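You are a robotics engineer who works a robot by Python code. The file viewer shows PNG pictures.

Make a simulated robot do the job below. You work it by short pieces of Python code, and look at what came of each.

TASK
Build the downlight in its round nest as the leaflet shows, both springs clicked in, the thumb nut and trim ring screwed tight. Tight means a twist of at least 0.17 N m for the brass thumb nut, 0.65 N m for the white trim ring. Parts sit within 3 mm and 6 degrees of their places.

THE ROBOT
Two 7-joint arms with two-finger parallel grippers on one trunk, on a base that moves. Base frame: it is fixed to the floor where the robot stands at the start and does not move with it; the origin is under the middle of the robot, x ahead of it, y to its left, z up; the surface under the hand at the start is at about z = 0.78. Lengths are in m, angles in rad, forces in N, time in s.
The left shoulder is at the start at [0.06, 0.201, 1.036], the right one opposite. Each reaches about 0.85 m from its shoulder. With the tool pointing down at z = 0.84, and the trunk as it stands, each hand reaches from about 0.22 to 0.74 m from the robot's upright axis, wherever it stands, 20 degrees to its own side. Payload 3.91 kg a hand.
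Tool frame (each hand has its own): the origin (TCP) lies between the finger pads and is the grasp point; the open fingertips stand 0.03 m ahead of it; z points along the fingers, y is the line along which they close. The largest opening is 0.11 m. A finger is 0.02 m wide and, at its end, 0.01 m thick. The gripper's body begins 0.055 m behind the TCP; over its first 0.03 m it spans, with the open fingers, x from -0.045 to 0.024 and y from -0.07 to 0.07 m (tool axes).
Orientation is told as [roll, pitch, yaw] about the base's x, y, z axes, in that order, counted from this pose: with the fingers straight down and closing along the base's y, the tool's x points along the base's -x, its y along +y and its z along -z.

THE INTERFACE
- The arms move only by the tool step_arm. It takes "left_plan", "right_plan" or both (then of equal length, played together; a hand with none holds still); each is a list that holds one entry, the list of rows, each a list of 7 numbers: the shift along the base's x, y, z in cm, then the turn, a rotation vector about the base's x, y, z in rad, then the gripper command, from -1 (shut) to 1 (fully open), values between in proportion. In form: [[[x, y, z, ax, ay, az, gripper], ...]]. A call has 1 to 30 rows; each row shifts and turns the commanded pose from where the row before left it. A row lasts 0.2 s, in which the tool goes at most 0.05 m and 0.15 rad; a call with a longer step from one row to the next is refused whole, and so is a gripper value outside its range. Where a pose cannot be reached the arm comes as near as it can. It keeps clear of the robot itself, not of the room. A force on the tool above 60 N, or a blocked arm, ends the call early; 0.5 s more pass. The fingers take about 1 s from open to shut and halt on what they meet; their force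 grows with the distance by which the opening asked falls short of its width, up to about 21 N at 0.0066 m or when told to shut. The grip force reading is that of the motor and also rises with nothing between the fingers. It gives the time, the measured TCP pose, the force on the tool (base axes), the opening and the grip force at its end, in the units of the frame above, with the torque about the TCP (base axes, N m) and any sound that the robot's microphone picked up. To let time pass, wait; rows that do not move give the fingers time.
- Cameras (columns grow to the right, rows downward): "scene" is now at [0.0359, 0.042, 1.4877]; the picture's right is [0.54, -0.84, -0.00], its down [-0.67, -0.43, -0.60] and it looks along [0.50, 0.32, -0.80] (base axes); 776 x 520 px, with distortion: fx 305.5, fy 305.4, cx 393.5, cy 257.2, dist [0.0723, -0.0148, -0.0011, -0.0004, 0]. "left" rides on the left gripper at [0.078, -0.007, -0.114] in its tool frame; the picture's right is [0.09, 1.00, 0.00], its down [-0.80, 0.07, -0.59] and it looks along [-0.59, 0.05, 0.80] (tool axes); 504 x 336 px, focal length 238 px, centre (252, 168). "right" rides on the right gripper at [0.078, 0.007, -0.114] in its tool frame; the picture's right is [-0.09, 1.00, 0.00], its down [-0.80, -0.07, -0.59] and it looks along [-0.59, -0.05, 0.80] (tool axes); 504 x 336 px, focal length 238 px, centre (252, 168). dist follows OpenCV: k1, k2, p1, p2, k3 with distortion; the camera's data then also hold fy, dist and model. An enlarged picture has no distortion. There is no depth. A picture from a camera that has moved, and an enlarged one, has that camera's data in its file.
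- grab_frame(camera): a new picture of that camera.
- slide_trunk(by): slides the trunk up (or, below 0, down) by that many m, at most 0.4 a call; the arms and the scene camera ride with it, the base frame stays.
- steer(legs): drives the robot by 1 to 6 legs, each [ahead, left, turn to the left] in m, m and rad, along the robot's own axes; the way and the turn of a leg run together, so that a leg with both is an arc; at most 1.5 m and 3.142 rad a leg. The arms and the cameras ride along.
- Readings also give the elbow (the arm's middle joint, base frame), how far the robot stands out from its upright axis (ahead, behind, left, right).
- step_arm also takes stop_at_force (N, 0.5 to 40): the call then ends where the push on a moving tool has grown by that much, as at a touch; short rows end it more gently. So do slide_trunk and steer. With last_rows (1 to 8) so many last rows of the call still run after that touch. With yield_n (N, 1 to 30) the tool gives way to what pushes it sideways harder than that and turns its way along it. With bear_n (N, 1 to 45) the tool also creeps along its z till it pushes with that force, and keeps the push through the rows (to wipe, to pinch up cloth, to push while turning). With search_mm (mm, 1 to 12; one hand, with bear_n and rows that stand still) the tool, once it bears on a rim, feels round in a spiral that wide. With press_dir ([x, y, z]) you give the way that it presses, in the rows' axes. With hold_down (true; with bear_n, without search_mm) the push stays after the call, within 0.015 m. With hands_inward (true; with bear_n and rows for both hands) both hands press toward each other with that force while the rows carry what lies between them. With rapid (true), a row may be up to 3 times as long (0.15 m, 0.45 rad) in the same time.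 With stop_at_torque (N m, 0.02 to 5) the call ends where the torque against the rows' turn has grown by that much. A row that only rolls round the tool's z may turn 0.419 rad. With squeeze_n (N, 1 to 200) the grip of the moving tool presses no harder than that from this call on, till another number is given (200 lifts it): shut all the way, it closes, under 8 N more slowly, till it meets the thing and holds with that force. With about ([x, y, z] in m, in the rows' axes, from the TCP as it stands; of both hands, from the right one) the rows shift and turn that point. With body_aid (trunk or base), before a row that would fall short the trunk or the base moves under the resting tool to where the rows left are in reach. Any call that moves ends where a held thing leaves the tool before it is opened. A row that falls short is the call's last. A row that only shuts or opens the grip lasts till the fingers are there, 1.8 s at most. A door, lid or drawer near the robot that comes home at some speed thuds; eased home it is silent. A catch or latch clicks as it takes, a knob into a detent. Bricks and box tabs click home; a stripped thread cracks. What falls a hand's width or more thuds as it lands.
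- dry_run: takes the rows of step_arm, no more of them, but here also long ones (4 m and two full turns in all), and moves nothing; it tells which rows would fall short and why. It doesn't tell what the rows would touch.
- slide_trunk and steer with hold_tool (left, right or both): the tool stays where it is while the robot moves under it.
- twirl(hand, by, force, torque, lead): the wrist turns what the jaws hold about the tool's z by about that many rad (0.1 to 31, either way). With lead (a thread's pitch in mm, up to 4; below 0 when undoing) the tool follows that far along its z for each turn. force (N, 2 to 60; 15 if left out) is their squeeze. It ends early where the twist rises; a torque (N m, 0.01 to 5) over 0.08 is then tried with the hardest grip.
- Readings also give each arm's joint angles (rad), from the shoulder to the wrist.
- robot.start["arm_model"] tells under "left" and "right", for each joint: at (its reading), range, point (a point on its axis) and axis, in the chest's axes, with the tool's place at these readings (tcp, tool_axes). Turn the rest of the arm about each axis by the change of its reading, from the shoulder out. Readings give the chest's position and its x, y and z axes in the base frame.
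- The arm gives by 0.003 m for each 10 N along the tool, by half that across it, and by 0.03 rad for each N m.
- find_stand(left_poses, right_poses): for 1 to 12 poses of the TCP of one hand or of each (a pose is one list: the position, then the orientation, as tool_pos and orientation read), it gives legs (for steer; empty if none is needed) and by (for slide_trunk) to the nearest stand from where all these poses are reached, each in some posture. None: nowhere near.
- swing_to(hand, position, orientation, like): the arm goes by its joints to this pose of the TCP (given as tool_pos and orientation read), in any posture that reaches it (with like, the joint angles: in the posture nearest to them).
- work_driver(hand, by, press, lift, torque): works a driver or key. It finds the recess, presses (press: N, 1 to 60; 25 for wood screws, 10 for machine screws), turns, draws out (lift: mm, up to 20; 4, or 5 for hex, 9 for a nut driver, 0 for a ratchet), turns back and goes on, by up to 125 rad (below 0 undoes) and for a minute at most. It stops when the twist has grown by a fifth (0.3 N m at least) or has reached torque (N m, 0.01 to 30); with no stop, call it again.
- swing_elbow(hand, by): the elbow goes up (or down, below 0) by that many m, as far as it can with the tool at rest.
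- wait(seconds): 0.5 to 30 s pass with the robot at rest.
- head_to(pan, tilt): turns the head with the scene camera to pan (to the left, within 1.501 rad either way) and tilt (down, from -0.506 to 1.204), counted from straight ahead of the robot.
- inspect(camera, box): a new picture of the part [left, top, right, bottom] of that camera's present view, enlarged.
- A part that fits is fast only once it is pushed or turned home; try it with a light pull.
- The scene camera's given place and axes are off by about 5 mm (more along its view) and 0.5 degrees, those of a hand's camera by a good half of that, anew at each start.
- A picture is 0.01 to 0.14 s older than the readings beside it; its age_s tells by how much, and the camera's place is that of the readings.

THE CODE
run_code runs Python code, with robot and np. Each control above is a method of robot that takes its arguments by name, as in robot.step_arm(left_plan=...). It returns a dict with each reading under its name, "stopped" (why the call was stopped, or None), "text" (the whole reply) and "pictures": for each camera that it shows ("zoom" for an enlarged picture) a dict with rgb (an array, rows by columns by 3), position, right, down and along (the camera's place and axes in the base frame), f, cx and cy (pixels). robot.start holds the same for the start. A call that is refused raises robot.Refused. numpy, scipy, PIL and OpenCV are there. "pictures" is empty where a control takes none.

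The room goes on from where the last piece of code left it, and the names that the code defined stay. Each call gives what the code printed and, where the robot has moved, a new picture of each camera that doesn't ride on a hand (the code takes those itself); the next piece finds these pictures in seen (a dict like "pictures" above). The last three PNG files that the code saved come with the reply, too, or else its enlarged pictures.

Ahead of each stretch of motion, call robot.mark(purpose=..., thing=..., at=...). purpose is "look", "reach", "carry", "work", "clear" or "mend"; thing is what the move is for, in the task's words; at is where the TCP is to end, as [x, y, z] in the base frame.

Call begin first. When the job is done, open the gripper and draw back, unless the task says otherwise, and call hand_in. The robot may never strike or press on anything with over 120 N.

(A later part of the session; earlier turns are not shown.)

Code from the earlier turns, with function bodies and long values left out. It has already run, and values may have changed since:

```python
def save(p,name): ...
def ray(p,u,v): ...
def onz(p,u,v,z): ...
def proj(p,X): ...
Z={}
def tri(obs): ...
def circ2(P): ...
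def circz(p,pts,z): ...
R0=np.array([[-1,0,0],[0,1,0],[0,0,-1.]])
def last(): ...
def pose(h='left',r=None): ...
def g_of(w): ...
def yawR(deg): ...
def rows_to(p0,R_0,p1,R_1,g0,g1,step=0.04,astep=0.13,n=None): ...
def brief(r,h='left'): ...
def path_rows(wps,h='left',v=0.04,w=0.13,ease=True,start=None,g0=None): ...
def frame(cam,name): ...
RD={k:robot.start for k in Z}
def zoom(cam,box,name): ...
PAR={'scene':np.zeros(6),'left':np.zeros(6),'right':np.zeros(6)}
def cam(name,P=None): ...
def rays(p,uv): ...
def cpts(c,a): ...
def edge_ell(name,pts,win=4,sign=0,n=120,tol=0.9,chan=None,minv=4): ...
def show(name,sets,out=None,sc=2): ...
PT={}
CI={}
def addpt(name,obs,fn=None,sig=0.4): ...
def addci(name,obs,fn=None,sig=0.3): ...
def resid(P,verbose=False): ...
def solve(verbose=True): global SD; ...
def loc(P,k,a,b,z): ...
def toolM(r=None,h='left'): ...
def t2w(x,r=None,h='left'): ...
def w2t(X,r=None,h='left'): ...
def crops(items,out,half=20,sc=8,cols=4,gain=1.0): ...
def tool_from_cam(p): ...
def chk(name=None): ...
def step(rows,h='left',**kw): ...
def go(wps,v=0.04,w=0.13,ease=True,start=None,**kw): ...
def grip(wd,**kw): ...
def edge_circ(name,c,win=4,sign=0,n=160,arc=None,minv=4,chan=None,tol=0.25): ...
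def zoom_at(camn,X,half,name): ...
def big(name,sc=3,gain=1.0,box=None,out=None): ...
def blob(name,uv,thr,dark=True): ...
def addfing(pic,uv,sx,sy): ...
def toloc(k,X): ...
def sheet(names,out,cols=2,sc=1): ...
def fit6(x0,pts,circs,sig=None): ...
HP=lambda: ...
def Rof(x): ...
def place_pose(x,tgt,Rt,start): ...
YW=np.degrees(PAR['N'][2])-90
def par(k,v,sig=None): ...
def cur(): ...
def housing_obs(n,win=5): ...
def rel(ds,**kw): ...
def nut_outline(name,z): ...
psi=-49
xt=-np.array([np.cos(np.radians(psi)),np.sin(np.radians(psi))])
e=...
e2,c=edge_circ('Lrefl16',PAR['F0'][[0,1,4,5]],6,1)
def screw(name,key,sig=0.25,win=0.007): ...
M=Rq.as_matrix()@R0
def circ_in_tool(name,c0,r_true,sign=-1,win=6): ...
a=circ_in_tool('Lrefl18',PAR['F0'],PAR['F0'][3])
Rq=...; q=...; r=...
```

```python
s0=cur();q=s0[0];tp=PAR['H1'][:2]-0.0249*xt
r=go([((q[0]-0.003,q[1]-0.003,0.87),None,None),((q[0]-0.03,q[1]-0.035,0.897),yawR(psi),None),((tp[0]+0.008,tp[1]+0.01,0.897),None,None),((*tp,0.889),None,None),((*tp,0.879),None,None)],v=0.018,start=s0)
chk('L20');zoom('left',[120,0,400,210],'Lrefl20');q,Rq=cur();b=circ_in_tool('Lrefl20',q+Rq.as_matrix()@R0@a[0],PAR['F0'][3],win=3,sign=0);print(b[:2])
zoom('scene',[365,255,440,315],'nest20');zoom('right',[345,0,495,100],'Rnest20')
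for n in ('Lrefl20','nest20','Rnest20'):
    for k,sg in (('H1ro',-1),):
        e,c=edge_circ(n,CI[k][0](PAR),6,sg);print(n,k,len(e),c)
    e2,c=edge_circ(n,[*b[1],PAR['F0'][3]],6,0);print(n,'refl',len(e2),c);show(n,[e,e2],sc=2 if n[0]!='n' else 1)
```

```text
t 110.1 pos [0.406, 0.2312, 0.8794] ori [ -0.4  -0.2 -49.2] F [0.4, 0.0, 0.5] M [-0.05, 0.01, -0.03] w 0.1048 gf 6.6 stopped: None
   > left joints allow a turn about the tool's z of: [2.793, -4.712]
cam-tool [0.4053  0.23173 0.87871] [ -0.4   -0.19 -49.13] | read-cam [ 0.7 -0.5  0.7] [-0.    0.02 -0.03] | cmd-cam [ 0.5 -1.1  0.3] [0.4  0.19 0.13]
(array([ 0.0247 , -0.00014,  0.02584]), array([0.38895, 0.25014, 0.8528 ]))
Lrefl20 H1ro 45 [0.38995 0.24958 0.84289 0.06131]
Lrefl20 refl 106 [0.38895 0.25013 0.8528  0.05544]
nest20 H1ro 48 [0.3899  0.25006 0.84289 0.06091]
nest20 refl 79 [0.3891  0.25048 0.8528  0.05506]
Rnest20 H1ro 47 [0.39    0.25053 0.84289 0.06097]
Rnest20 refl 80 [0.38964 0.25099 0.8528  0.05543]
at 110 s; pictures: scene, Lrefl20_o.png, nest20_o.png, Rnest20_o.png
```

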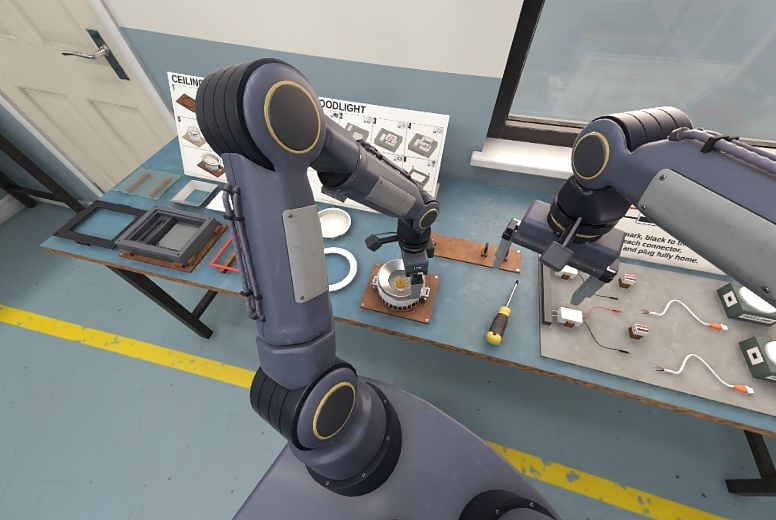

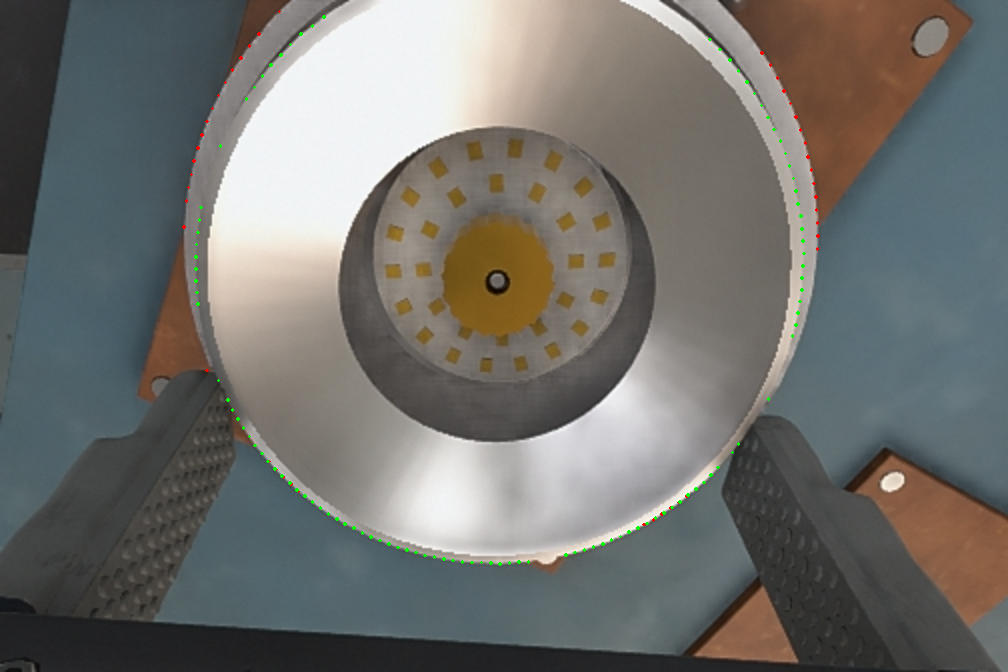

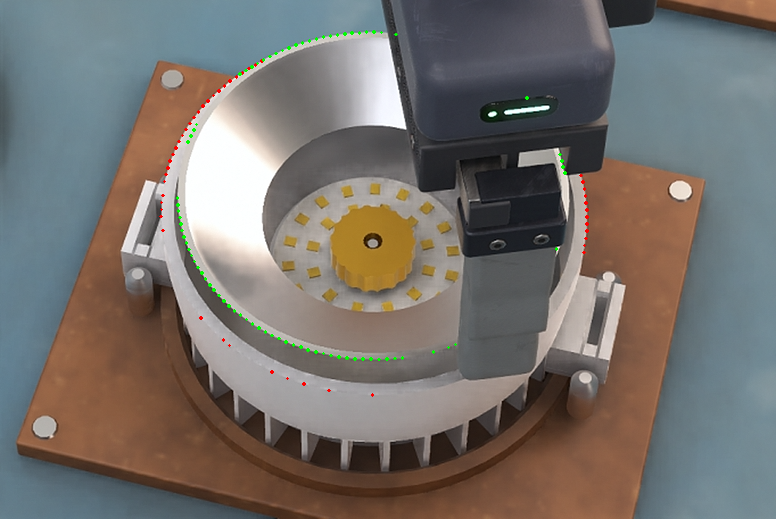

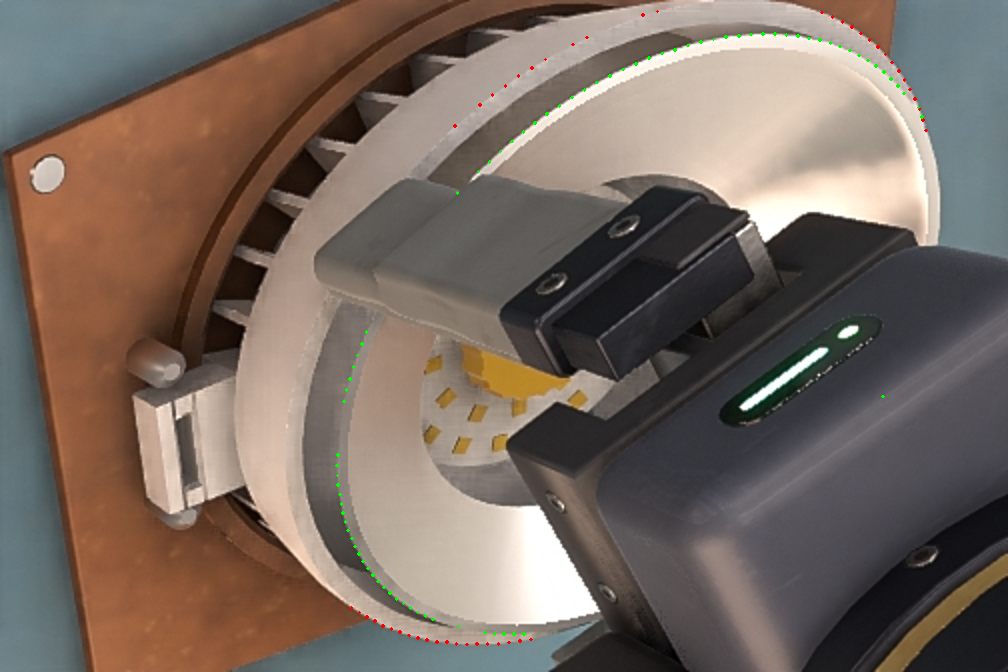

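```python
r=rel([((0.7,-0.45,-4.3),)],v=0.002,stop_at_force=2)
chk()
robot.mark(purpose='clear',thing='reflector',at=[*map(float,tp),0.89])
r=grip(0.11,squeeze_n=200)
chk('L21');zoom('left',[120,0,400,210],'Lrefl21');zoom('scene',[365,255,440,315],'nest21');zoom('right',[345,0,495,100],'Rnest21')
```

```text
t 111.2 pos [0.4064, 0.2297, 0.8753] ori [ -0.4  -0.2 -49.3] F [0.1, -0.5, 0.7] M [0.01, 0.01, 0.01] w 0.1048 gf 7.0 stopped: None
   > left joints allow a turn about the tool's z of: [2.967, -4.712]
cam-tool [0.40563 0.22958 0.8744 ] [ -0.51  -0.12 -49.25] | read-cam [0.8 0.1 0.9] [ 0.11 -0.06 -0.03] | cmd-cam [0.4 1.7 0. ] [ 0.11 -0.07  0.12]
t 112.0 pos [0.4064, 0.2295, 0.8756] ori [  0.2  -0.3 -49.3] F [-0.8, -0.2, -0.6] M [0.04, -0.02, 0.01] w 0.1101 gf 0.1 stopped: None
   > left joints allow a turn about the tool's z of: [2.967, -4.712]
cam-tool [0.4051  0.23086 0.8754 ] [  0.02  -0.22 -49.3 ] | read-cam [ 1.3 -1.4  0.2] [ 0.16 -0.12  0.03] | cmd-cam [ 0.9  0.4 -1. ] [-0.42  0.03  0.17]
at 112 s; pictures: scene, Lrefl21.png, nest21.png, Rnest21.png
```

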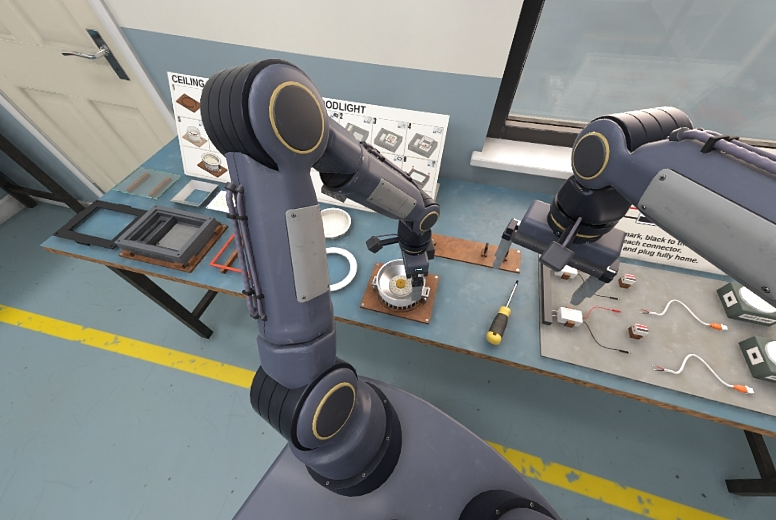

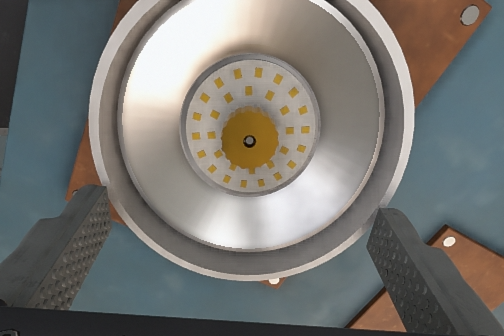

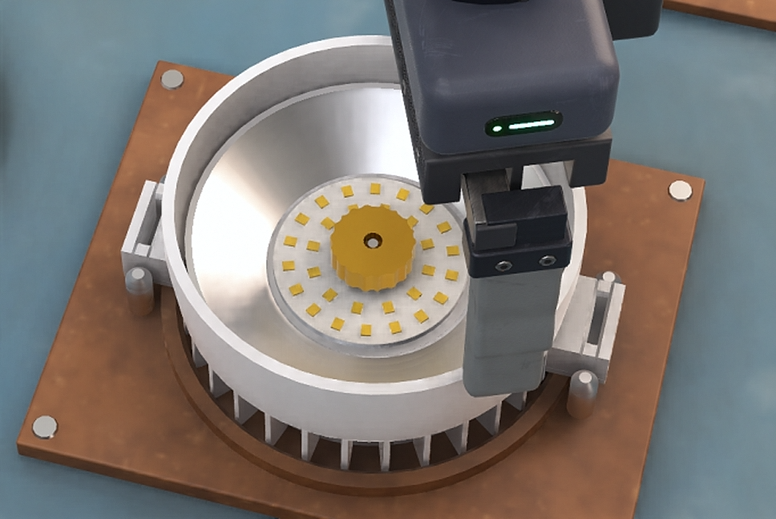

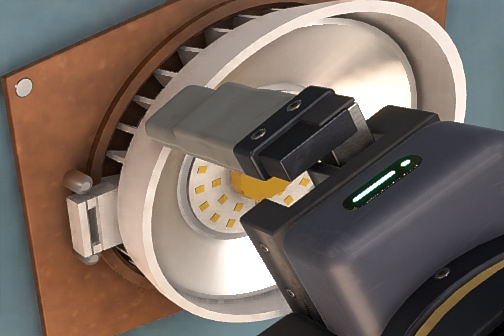

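```python
for n in ('Lrefl21','nest21','Rnest21'):
    housing_obs(n)
    e2,c=edge_circ(n,[*PAR['H1'][:2],0.8255,PAR['F0'][3]],5,-1);print(n,'refl',len(e2),c)
zoom('scene',[300,200,366,244],'diff21');e,c=edge_circ('diff21',PAR['D0'][:4],8,-1);print('diff',c,len(e),PAR['D0'])
def on_toolplane(name,uv,x):
    q,Mt=tool_from_cam(Z[name]);P=dict(PAR);P.pop('shot_left_%.2f'%RD[name]['t'],None);o,d=rays(cam(name,P),uv);o=(o-q)@Mt;d=d@Mt;return o+d*((x-o[0])/d[:,:1])
for x in (0.01,0.007):print(on_toolplane('LfB1',[(152,42),(190,42),(208,55),(232,122),(270,134),(292,195),(355,334)],x))
print('floor edge',[ (z,circz(cam('diff1'),[(400,161),(300,180),(220,225),(185,280),(490,177),(545,220)],z)) for z in (0.781,0.784,0.787)])
print('outer bottom',[ (z,circz(cam('diff1'),[(340,462),(260,449),(215,422),(420,451),(500,412),(550,364)],z)) for z in (0.778,0.780,0.783)])
```

```text
Lrefl21 H1ro 118 [0.38907 0.25055 0.84289 0.06118]
Lrefl21 H1ri 122 [0.38904 0.25057 0.84289 0.05753]
Lrefl21 refl 133 [0.3896  0.25046 0.8255  0.05558]
nest21 H1ro 106 [0.38991 0.25005 0.84289 0.06086]
nest21 H1ri 108 [0.3899  0.25003 0.84289 0.0573 ]
nest21 refl 53 [0.39043 0.24986 0.8255  0.05538]
Rnest21 H1ro 96 [0.39018 0.25061 0.84289 0.06098]
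Rnest21 H1ri 106 [0.39019 0.25061 0.84289 0.05735]
Rnest21 refl 59 [0.38971 0.25081 0.8255  0.05443]
diff [0.47239 0.55099 0.80025 0.06015] 99 [0.47231 0.55113 0.80025 0.06017 0.05459]
[[ 0.01     0.02324  0.0293 ]
 [ 0.01     0.03016  0.03049]
 [ 0.01     0.03256  0.02596]
 [ 0.01     0.03226  0.00398]
 [ 0.01     0.03751  0.00129]
 [ 0.01     0.03682 -0.01426]
 [ 0.01     0.03717 -0.04057]]
[[ 0.007    0.0246   0.03552]
 [ 0.007    0.03183  0.03675]
 [ 0.007    0.03433  0.03203]
 [ 0.007    0.03402  0.00908]
 [ 0.007    0.03949  0.00627]
 [ 0.007    0.03878 -0.00997]
 [ 0.007    0.03915 -0.03743]]
floor edge [(0.781, array([0.47537, 0.55318, 0.05178, 0.00049])), (0.784, array([0.4735 , 0.551  , 0.05155, 0.00048])), (0.787, array([0.47163, 0.54882, 0.05133, 0.00048]))]
outer bottom [(0.778, array([0.4751 , 0.55526, 0.05323, 0.00028])), (0.78, array([0.47386, 0.55381, 0.05307, 0.00028])), (0.783, array([0.472  , 0.55163, 0.05285, 0.00028]))]
at 112 s; pictures: diff21.png
```

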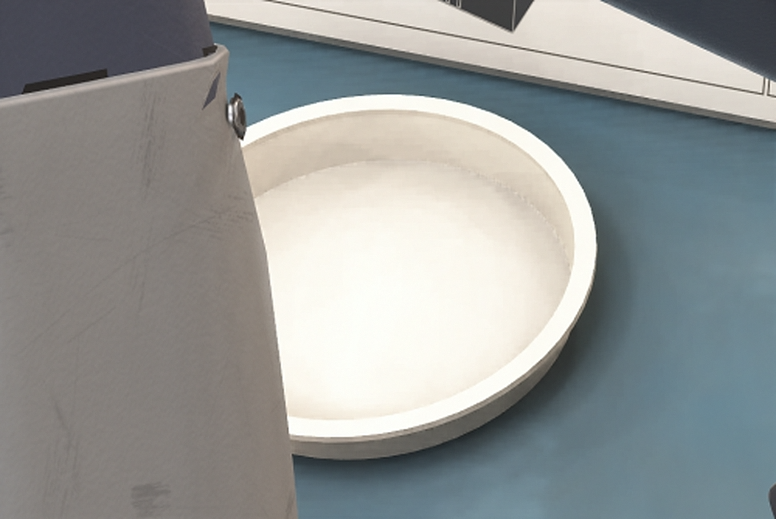

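```python
s0=cur();q=s0[0];D=PAR['D0'];dp=D[:2]+[0.0008,0.0008]
robot.mark(purpose='reach',thing='diffuser',at=[*map(float,dp),0.819])
r=go([((q[0]+0.002,q[1]+0.012,0.889),None,0.108),((q[0]+0.025,q[1]+0.12,0.892),yawR(psi),0.09),((dp[0]-0.006,dp[1]-0.03,0.858),None,0.07),((*dp,0.842),None,None),((*dp,0.820),None,None)],v=0.03,start=s0)
chk('L22');zoom('left',[130,25,380,205],'Ldiff22')
a=circ_in_tool('Ldiff22',[*dp,0.798],D[3],win=8);print(a[:2]);show('Ldiff22',[a[2]])
zoom('scene',[365,255,440,315],'nest22')
```

```text
t 115.3 pos [0.4723, 0.5512, 0.8202] ori [ -0.2   0.4 -48.6] F [0.6, 0.4, -0.3] M [-0.04, 0.04, 0.02] w 0.0689 gf 0.1 stopped: None
   > left joints allow a turn about the tool's z of: [1.92, -5.061]
cam-tool [0.47304 0.55111 0.81898] [ -0.15   0.37 -48.6 ] | read-cam [-0.7  0.1  1.2] [-0.02  0.03 -0.05] | cmd-cam [0.1 0.8 1. ] [ 0.15 -0.37 -0.4 ]
(array([0.00092, 0.00176, 0.02138]), array([0.47362, 0.55303, 0.7976 ]))
at 115 s; pictures: scene, Ldiff22.png, Ldiff22_o.png, nest22.png
```

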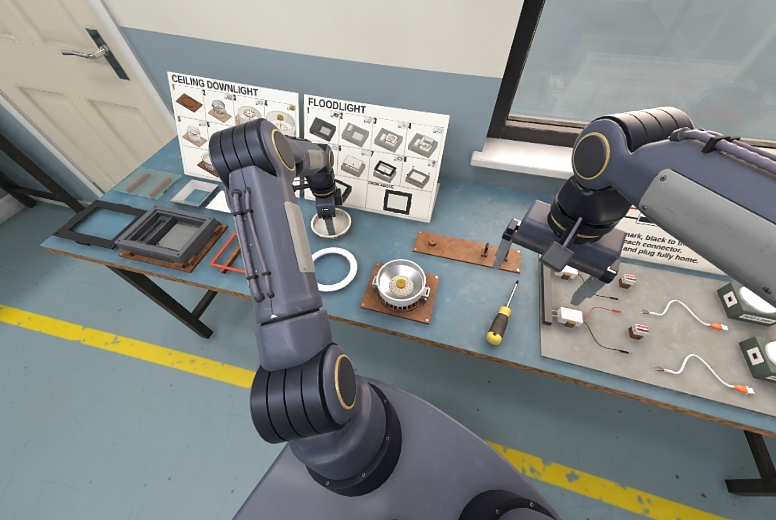

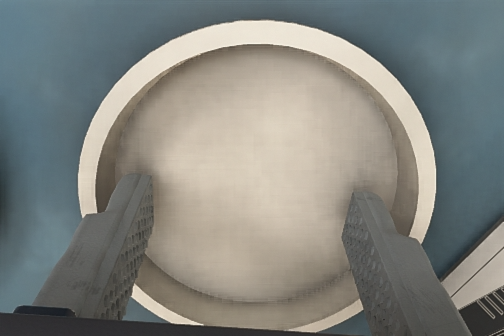

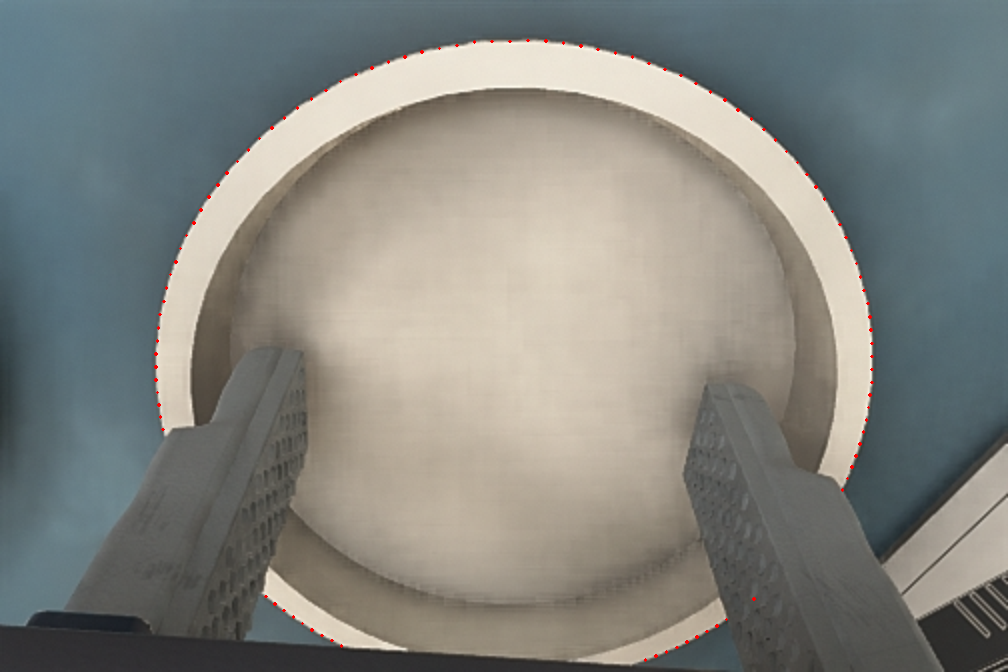

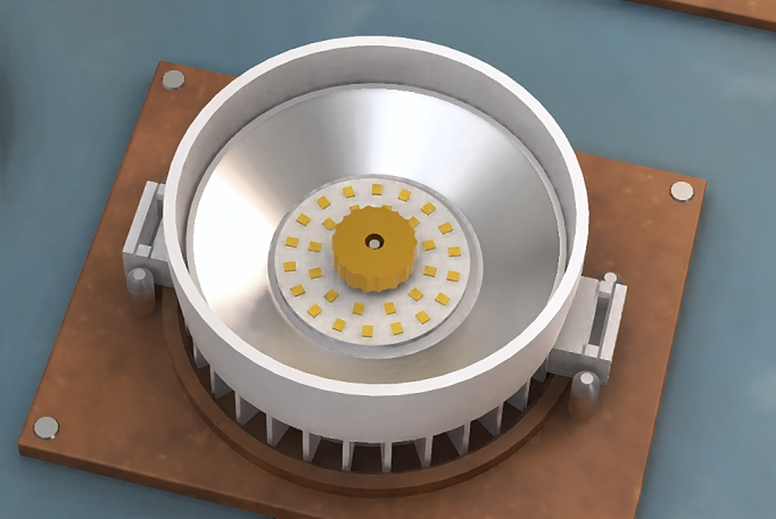

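```python
addci('Do',[('Ldiff22',a[2])],sig=0.2)
q,Rq=cur();M=Rq.as_matrix()@R0;d=M@[0.0009,0.0015,0.0015]*100
r=step([[*map(float,d),0,0,0,g_of(0.078)],[0,0,0,0,0,0,g_of(0.089)]])
chk('L23');zoom('left',[130,25,380,205],'Ldiff23')
a=circ_in_tool('Ldiff23',a[1],D[3],win=8);print(a[:2])
```

```text
t 116.0 pos [0.4742, 0.5535, 0.8185] ori [ -0.2   0.4 -48.6] F [0.3, -0.8, 0.9] M [-0.01, -0.03, 0.04] w 0.0863 gf 0.1 stopped: None
   > left joints allow a turn about the tool's z of: [1.92, -5.061]
cam-tool [0.47357 0.55487 0.81831] [ -0.2    0.34 -48.54] | read-cam [ 0.6 -1.4  0.2] [ 0.03  0.06 -0.1 ] | cmd-cam [ 0.1 -1.3  0.2] [ 0.2  -0.34 -0.46]
(array([-0.00007, -0.00006,  0.02004]), array([0.47343, 0.55482, 0.79827]))
at 116 s; pictures: scene, L23.png, Ldiff23.png
```

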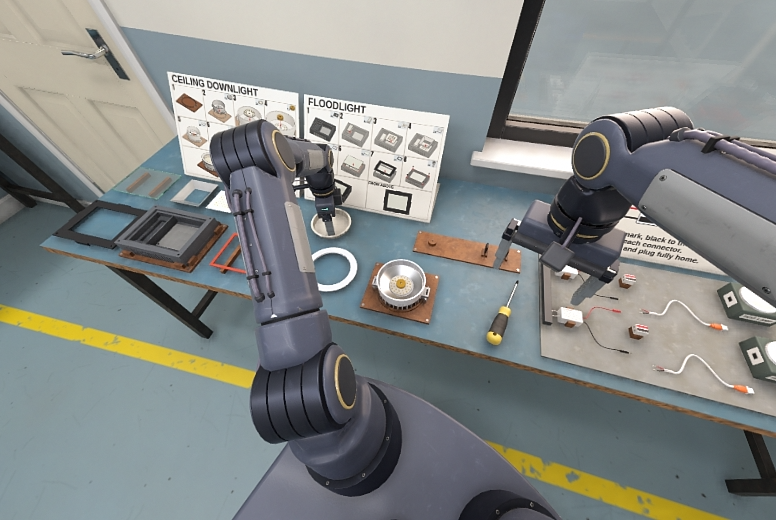

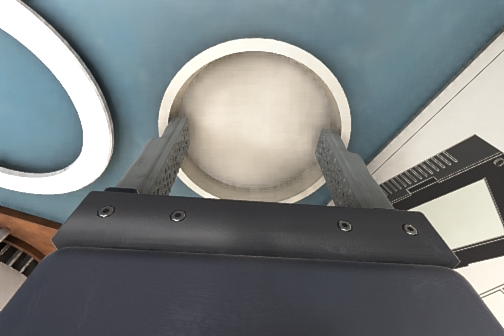

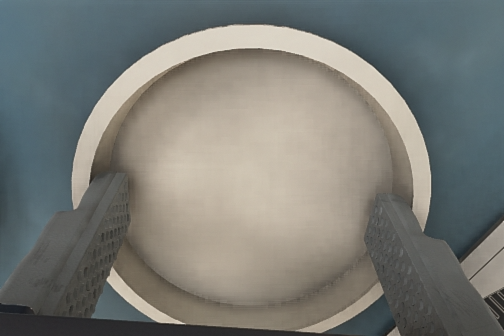

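```python
H=PAR['H1']
robot.mark(purpose='carry',thing='diffuser',at=[float(H[0]),float(H[1]),0.866])
g=g_of(0.094)
r=step([[0,0,0,0,0,0,g],[0,0,0.4,0,0,0,g],[0,0,0.6,0,0,0,g],[0,0,0.4,0,0,0,g]])
chk('L24');zoom('left',[130,25,380,205],'Ldiff24');q,Rq=cur()
b=circ_in_tool('Ldiff24',q+Rq.as_matrix()@R0@a[0],D[3],win=8);print(b[:2],len(b[2]))
```

```text
t 122.0 pos [0.4745, 0.5536, 0.8308] ori [  0.    0.1 -48.7] F [0.7, 0.3, 0.7] M [-0.01, -0.05, 0.02] w 0.0877 gf 0.0 stopped: None
   > left joints allow a turn about the tool's z of: [1.92, -5.061]
cam-tool [0.47346 0.55379 0.8317 ] [  0.03   0.3  -48.65] | read-cam [ 1.  -0.2 -0.9] [-0.03 -0.18 -0.06] | cmd-cam [ 0.2 -0.2  0.8] [-0.03 -0.3  -0.35]
(array([-0.0001 ,  0.00006,  0.01999]), array([0.4735 , 0.55384, 0.81151])) 105
at 125 s; pictures: scene, L24.png, Ldiff24.png
```

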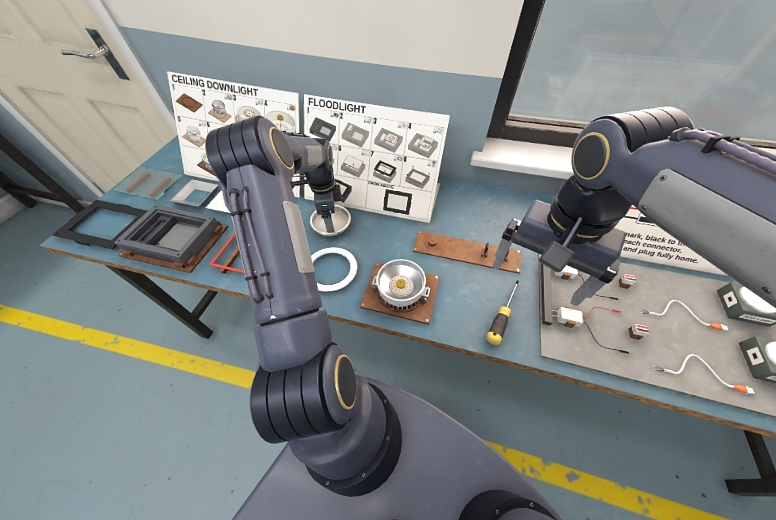

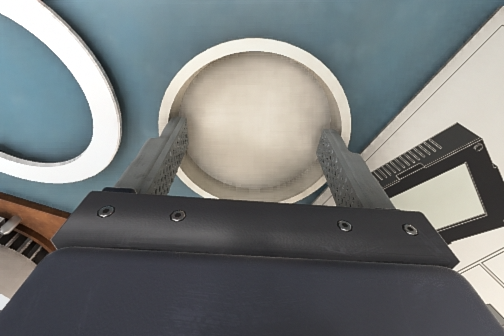

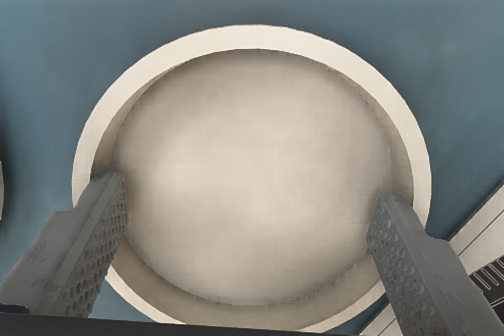

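```python
s0=cur();q=s0[0]
r=go([((q[0]-0.008,q[1]-0.03,0.865),None,None),((q[0]-0.04,q[1]-0.14,0.897),yawR(-60),None),((H[0]+0.004,H[1]+0.015,0.897),yawR(YW),None),((H[0],H[1],0.888),None,None),((H[0],H[1],0.874),None,None)],v=0.022,start=s0)
chk('L25');zoom('left',[130,25,380,205],'Ldiff25');zoom('scene',[365,255,440,315],'nest25');zoom('right',[345,0,495,100],'Rnest25');q,Rq=cur()
b=circ_in_tool('Ldiff25',q+Rq.as_matrix()@R0@a[0],D[3],win=4);print(b[:2],len(b[2]))
for n in ('nest25','Rnest25'):
    e,c=edge_circ(n,CI['H1ro'][0](PAR),4,-1);print(n,len(e),c)
    e2,c=edge_circ(n,[*b[1],D[3]],6,-1);print(n,'diff',len(e2),c);show(n,[e,e2],sc=2 if n[0]!='n' else 1)
```

```text
t 131.2 pos [0.3904, 0.2488, 0.8754] ori [  0.   -0.4 -72.1] F [0.4, 0.8, 0.0] M [-0.04, -0.01, 0.02] w 0.0877 gf 0.0 stopped: None
   > left joints allow a turn about the tool's z of: [2.443, -5.061]
cam-tool [0.39116 0.24957 0.87642] [ -0.08  -0.39 -72.  ] | read-cam [-0.8 -0.8 -1. ] [ 0.08 -0.01 -0.08] | cmd-cam [-1.7 -0.1 -2.4] [ 0.08  0.39 -0.22]
(array([-0.00012,  0.00003,  0.01973]), array([0.39135, 0.24942, 0.8568 ])) 98
nest25 16 [0.38979 0.24947 0.84289 0.06141]
nest25 diff 81 [0.38953 0.2476  0.8568  0.06018]
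Rnest25 8 [0.38936 0.24828 0.84289 0.0611 ]
Rnest25 diff 46 [0.39058 0.24724 0.8568  0.0601 ]
at 135 s; pictures: scene, Rnest25.png, nest25_o.png, Rnest25_o.png
```

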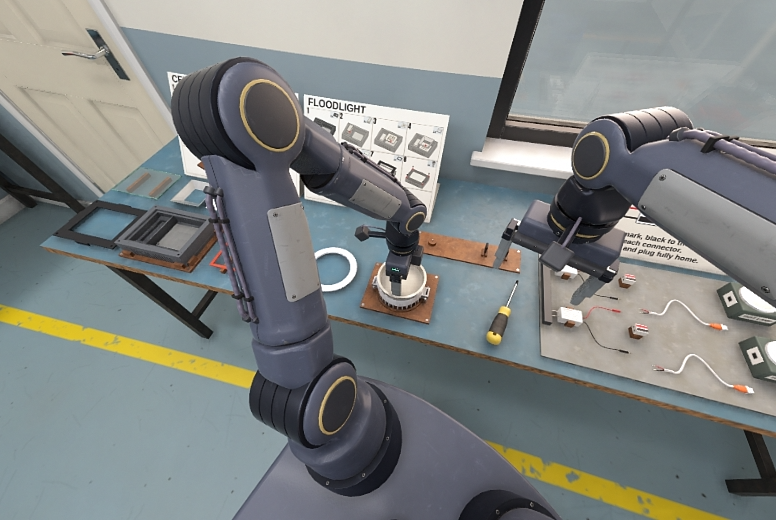

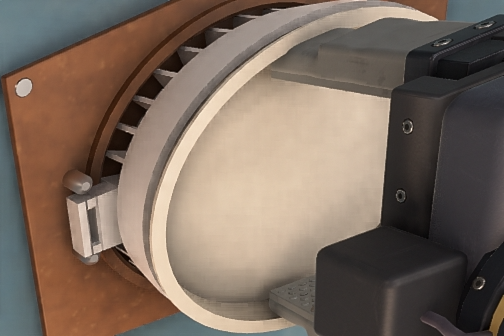

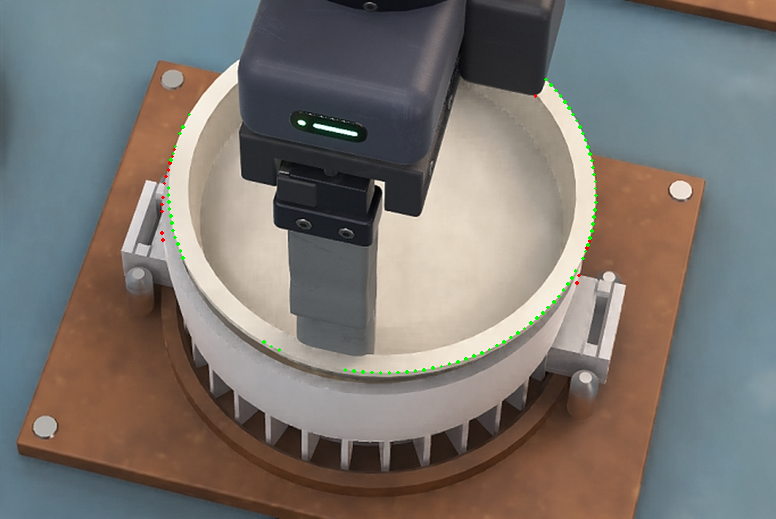

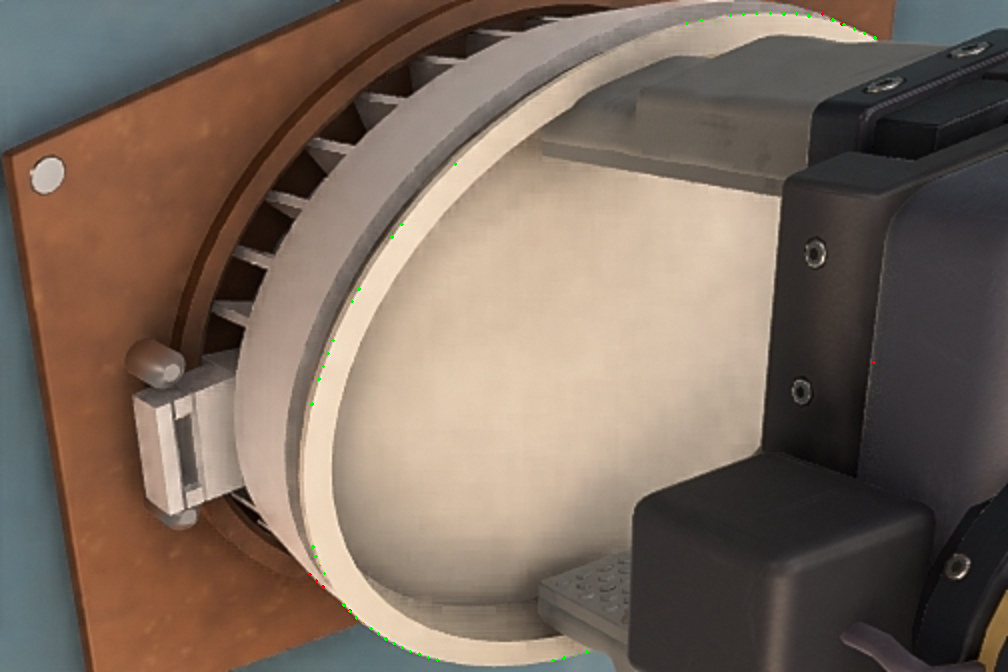

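```python
r=rel([((-0.7,1.7,-2),yawR(YW)),((-0.7,1.7,-13),)],v=0.002,stop_at_force=3)
chk('L26');zoom('left',[130,0,380,205],'Ldiff26');zoom('scene',[365,255,440,315],'nest26');zoom('right',[345,0,495,100],'Rnest26');q,Rq=cur()
b=circ_in_tool('Ldiff26',q+Rq.as_matrix()@R0@a[0],D[3],win=4);print(b[:2],len(b[2]))
for n in ('nest26','Rnest26'):
    e2,c=edge_circ(n,[*H[:2],0.845,D[4]],6,1);print(n,'diff',len(e2),c)
```

```text
t 139.8 pos [0.3898, 0.2498, 0.8669] ori [ -0.2   0.  -72.6] F [-0.3, -0.1, -0.8] M [-0.02, -0.01, 0.0] w 0.0878 gf 0.0 stopped: stopped in row 7 (left hand): the force on the tool changed by as much as was asked; the commanded pose now lies on the row's line, as far along as the tool got
   > left joints allow a turn about the tool's z of: [2.443, -5.236]
   > stopped in row 7 (left hand): the force on the tool changed by as much as was asked; the commanded pose now lies on the row's line, as far along as the tool got
cam-tool [0.38768 0.25055 0.86502] [ -0.2    0.12 -72.59] | read-cam [ 2.1 -0.7  1.9] [-0.03 -0.12 -0.01] | cmd-cam [ 2.9  0.8 -1.5] [ 0.2  -0.12  0.37]
(array([-0.00016, -0.00001,  0.02017]), array([0.38774, 0.2505 , 0.84484])) 94
nest26 diff 105 [0.38981 0.25044 0.845   0.05482]
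Rnest26 diff 75 [0.39012 0.25099 0.845   0.05482]
at 144 s; pictures: scene, Ldiff26.png, nest26.png, Rnest26.png
```

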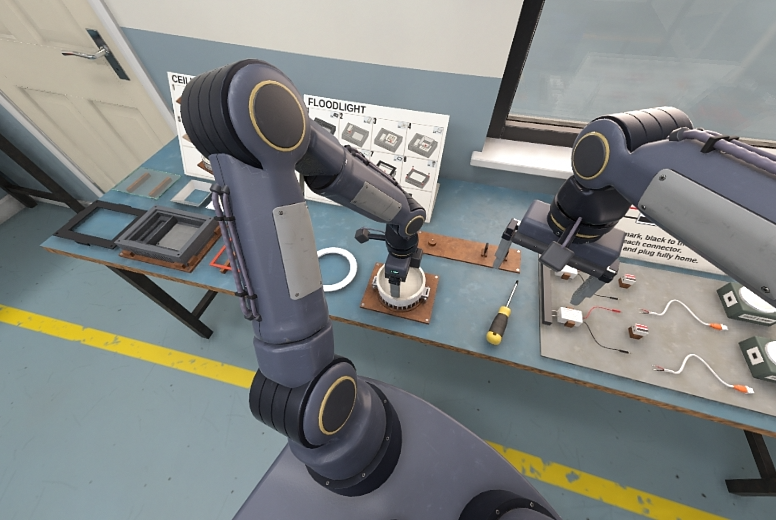

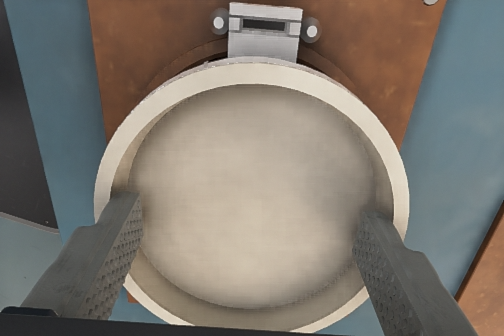

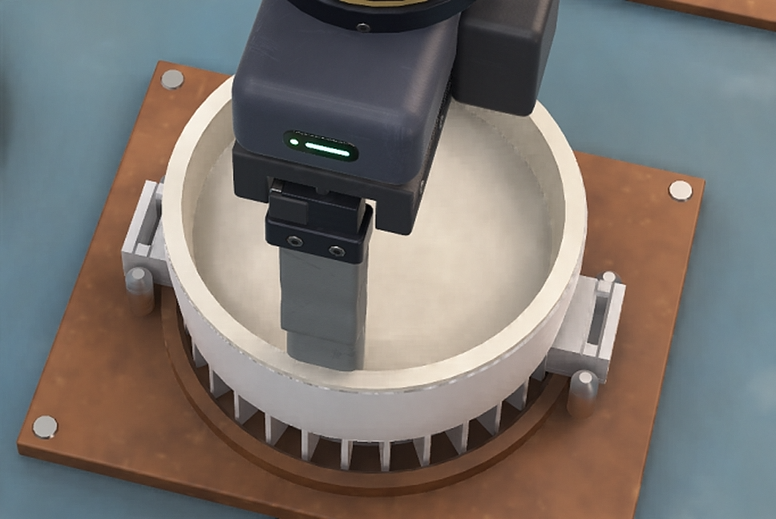

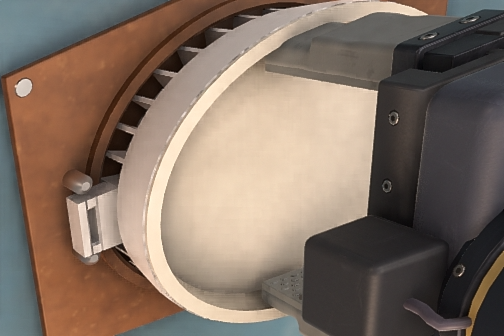

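```python
robot.mark(purpose='clear',thing='diffuser',at=[float(H[0]),float(H[1]),0.89])
r=grip(0.074)
zoom('scene',[455,228,521,272],'spr27');zoom('right',[270,150,354,206],'Rspr27');zoom('left',[225,0,309,56],'Lear27')
print(proj(cam('spr27'),[PAR['sp1'],PAR['sp2']]),proj(cam('Rspr27'),[PAR['sp1'],PAR['sp2']]))
big('Rspr27',2,1.3)
```

```text
t 145.4 pos [0.3899, 0.2498, 0.8665] ori [ -0.1   0.  -72.6] F [-0.8, 1.1, -0.1] M [-0.03, 0.0, 0.0] w 0.0742 gf 0.0 stopped: None
   > left joints allow a turn about the tool's z of: [2.443, -5.236]
[[382.14585 198.75749]
 [623.85887 251.85386]] [[297.45012 177.77841]
 [141.45919 221.39185]]
at 145 s; pictures: scene, Rspr27.png, Lear27.png, Rspr27_b.png
```

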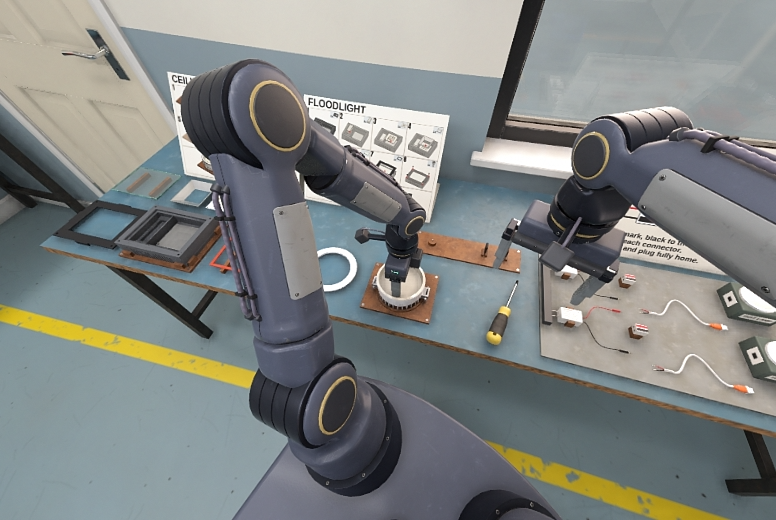

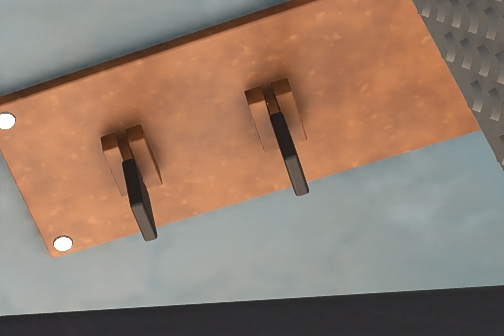

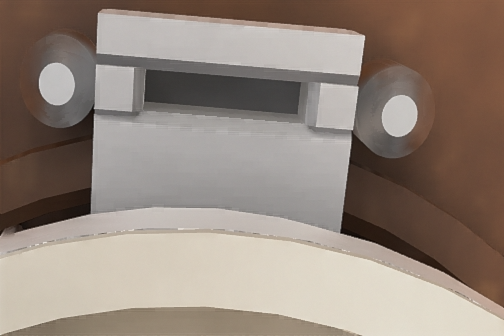

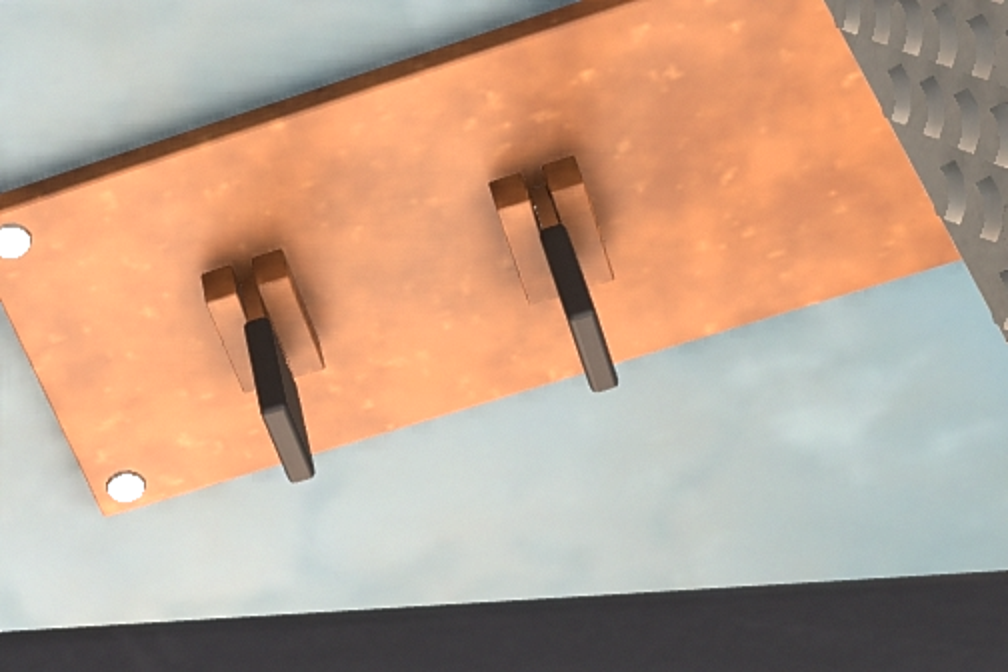

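```python
addpt('sp1',[('Rspr27',(296.5,174.5))]);addpt('sp2',[('Rspr27',(143.5,221))]);addpt('tNR',[('Rspr27',(6.3,120))])
addpt('pNL',[('Lear27',(56,83.5))],sig=0.2);addpt('pFL',[('Lear27',(399,115.5))],sig=0.2)
ez=lambda P:P['H1z'][0]+P['ear'][2]-P['Hd'][0]
addpt('e1LN',[('Lear27',(98,13))],lambda P:loc(P,'H1',-P['ear'][0],P['ear'][1],ez(P)),0.2);addpt('e1LF',[('Lear27',(364.5,36))],lambda P:loc(P,'H1',P['ear'][0],P['ear'][1],ez(P)),0.2)
solve(False);print(PAR['sp1'],PAR['sp2'],PAR['H1'],np.degrees(PAR['H1'][2]),PAR['H1z'],ez(PAR),cur()[0])
xt=-np.array([np.cos(np.radians(YW)),np.sin(np.radians(YW))]);sp=PAR['sp1'];tp=sp[:2]+0.005*xt
s0=cur();q=s0[0]
robot.mark(purpose='reach',thing='first spring',at=[*map(float,tp),0.838])
r=go([((q[0],q[1],0.882),None,None),((q[0]+0.025,q[1]-0.014,0.893),yawR(YW),0.065),((tp[0]-0.05,tp[1]+0.028,0.89),None,0.034),((*tp,0.868),None,None),((*tp,0.8385),None,None)],v=0.028,start=s0)
chk('L28');zoom('left',[200,105,310,205],'Lspr28');zoom('right',[270,140,354,196],'Rspr28');zoom('scene',[455,228,521,272],'spr28');big('Lspr28',3,1.5)
```

```text
cost 74.05230053782911
scene [-1.77942  2.09527  2.4284  -2.33026 -2.17398 -1.51607] sd [1.2 1.1 1.4 1.3 1.5 1.5]
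left [-0.63339 -1.3604   1.84135  0.38467 -5.75238  1.00421] sd [0.3 0.4 0.8 1.5 1.5 1.3]
right [-0.36439 -3.0146   2.01016  0.3296  -7.51577 -0.93058] sd [0.8 0.9 1.  1.6 1.7 1.7]
[0.62187 0.11398 0.82436] [0.63851 0.06166 0.82441] [0.38946 0.24964 0.31229] 17.892939945775993 [0.84259] 0.808933237519406 [0.3896  0.25085 0.86517]
t 148.4 pos [0.6205, 0.1184, 0.8407] ori [ -0.1   0.1 -72.3] F [1.2, 0.3, 0.9] M [0.0, -0.02, 0.0] w 0.0341 gf 0.0 stopped: None
   > left joints allow a turn about the tool's z of: [2.269, -3.84]
cam-tool [0.62158 0.11814 0.84039] [ -0.22   0.21 -72.12] | read-cam [-1.1  0.3  0.3] [ 0.1  -0.09 -0.19] | cmd-cam [-1.2  0.6 -1.9] [ 0.22 -0.21 -0.1 ]
at 148 s; pictures: scene, Rspr28.png, spr28.png, Lspr28_b.png
```

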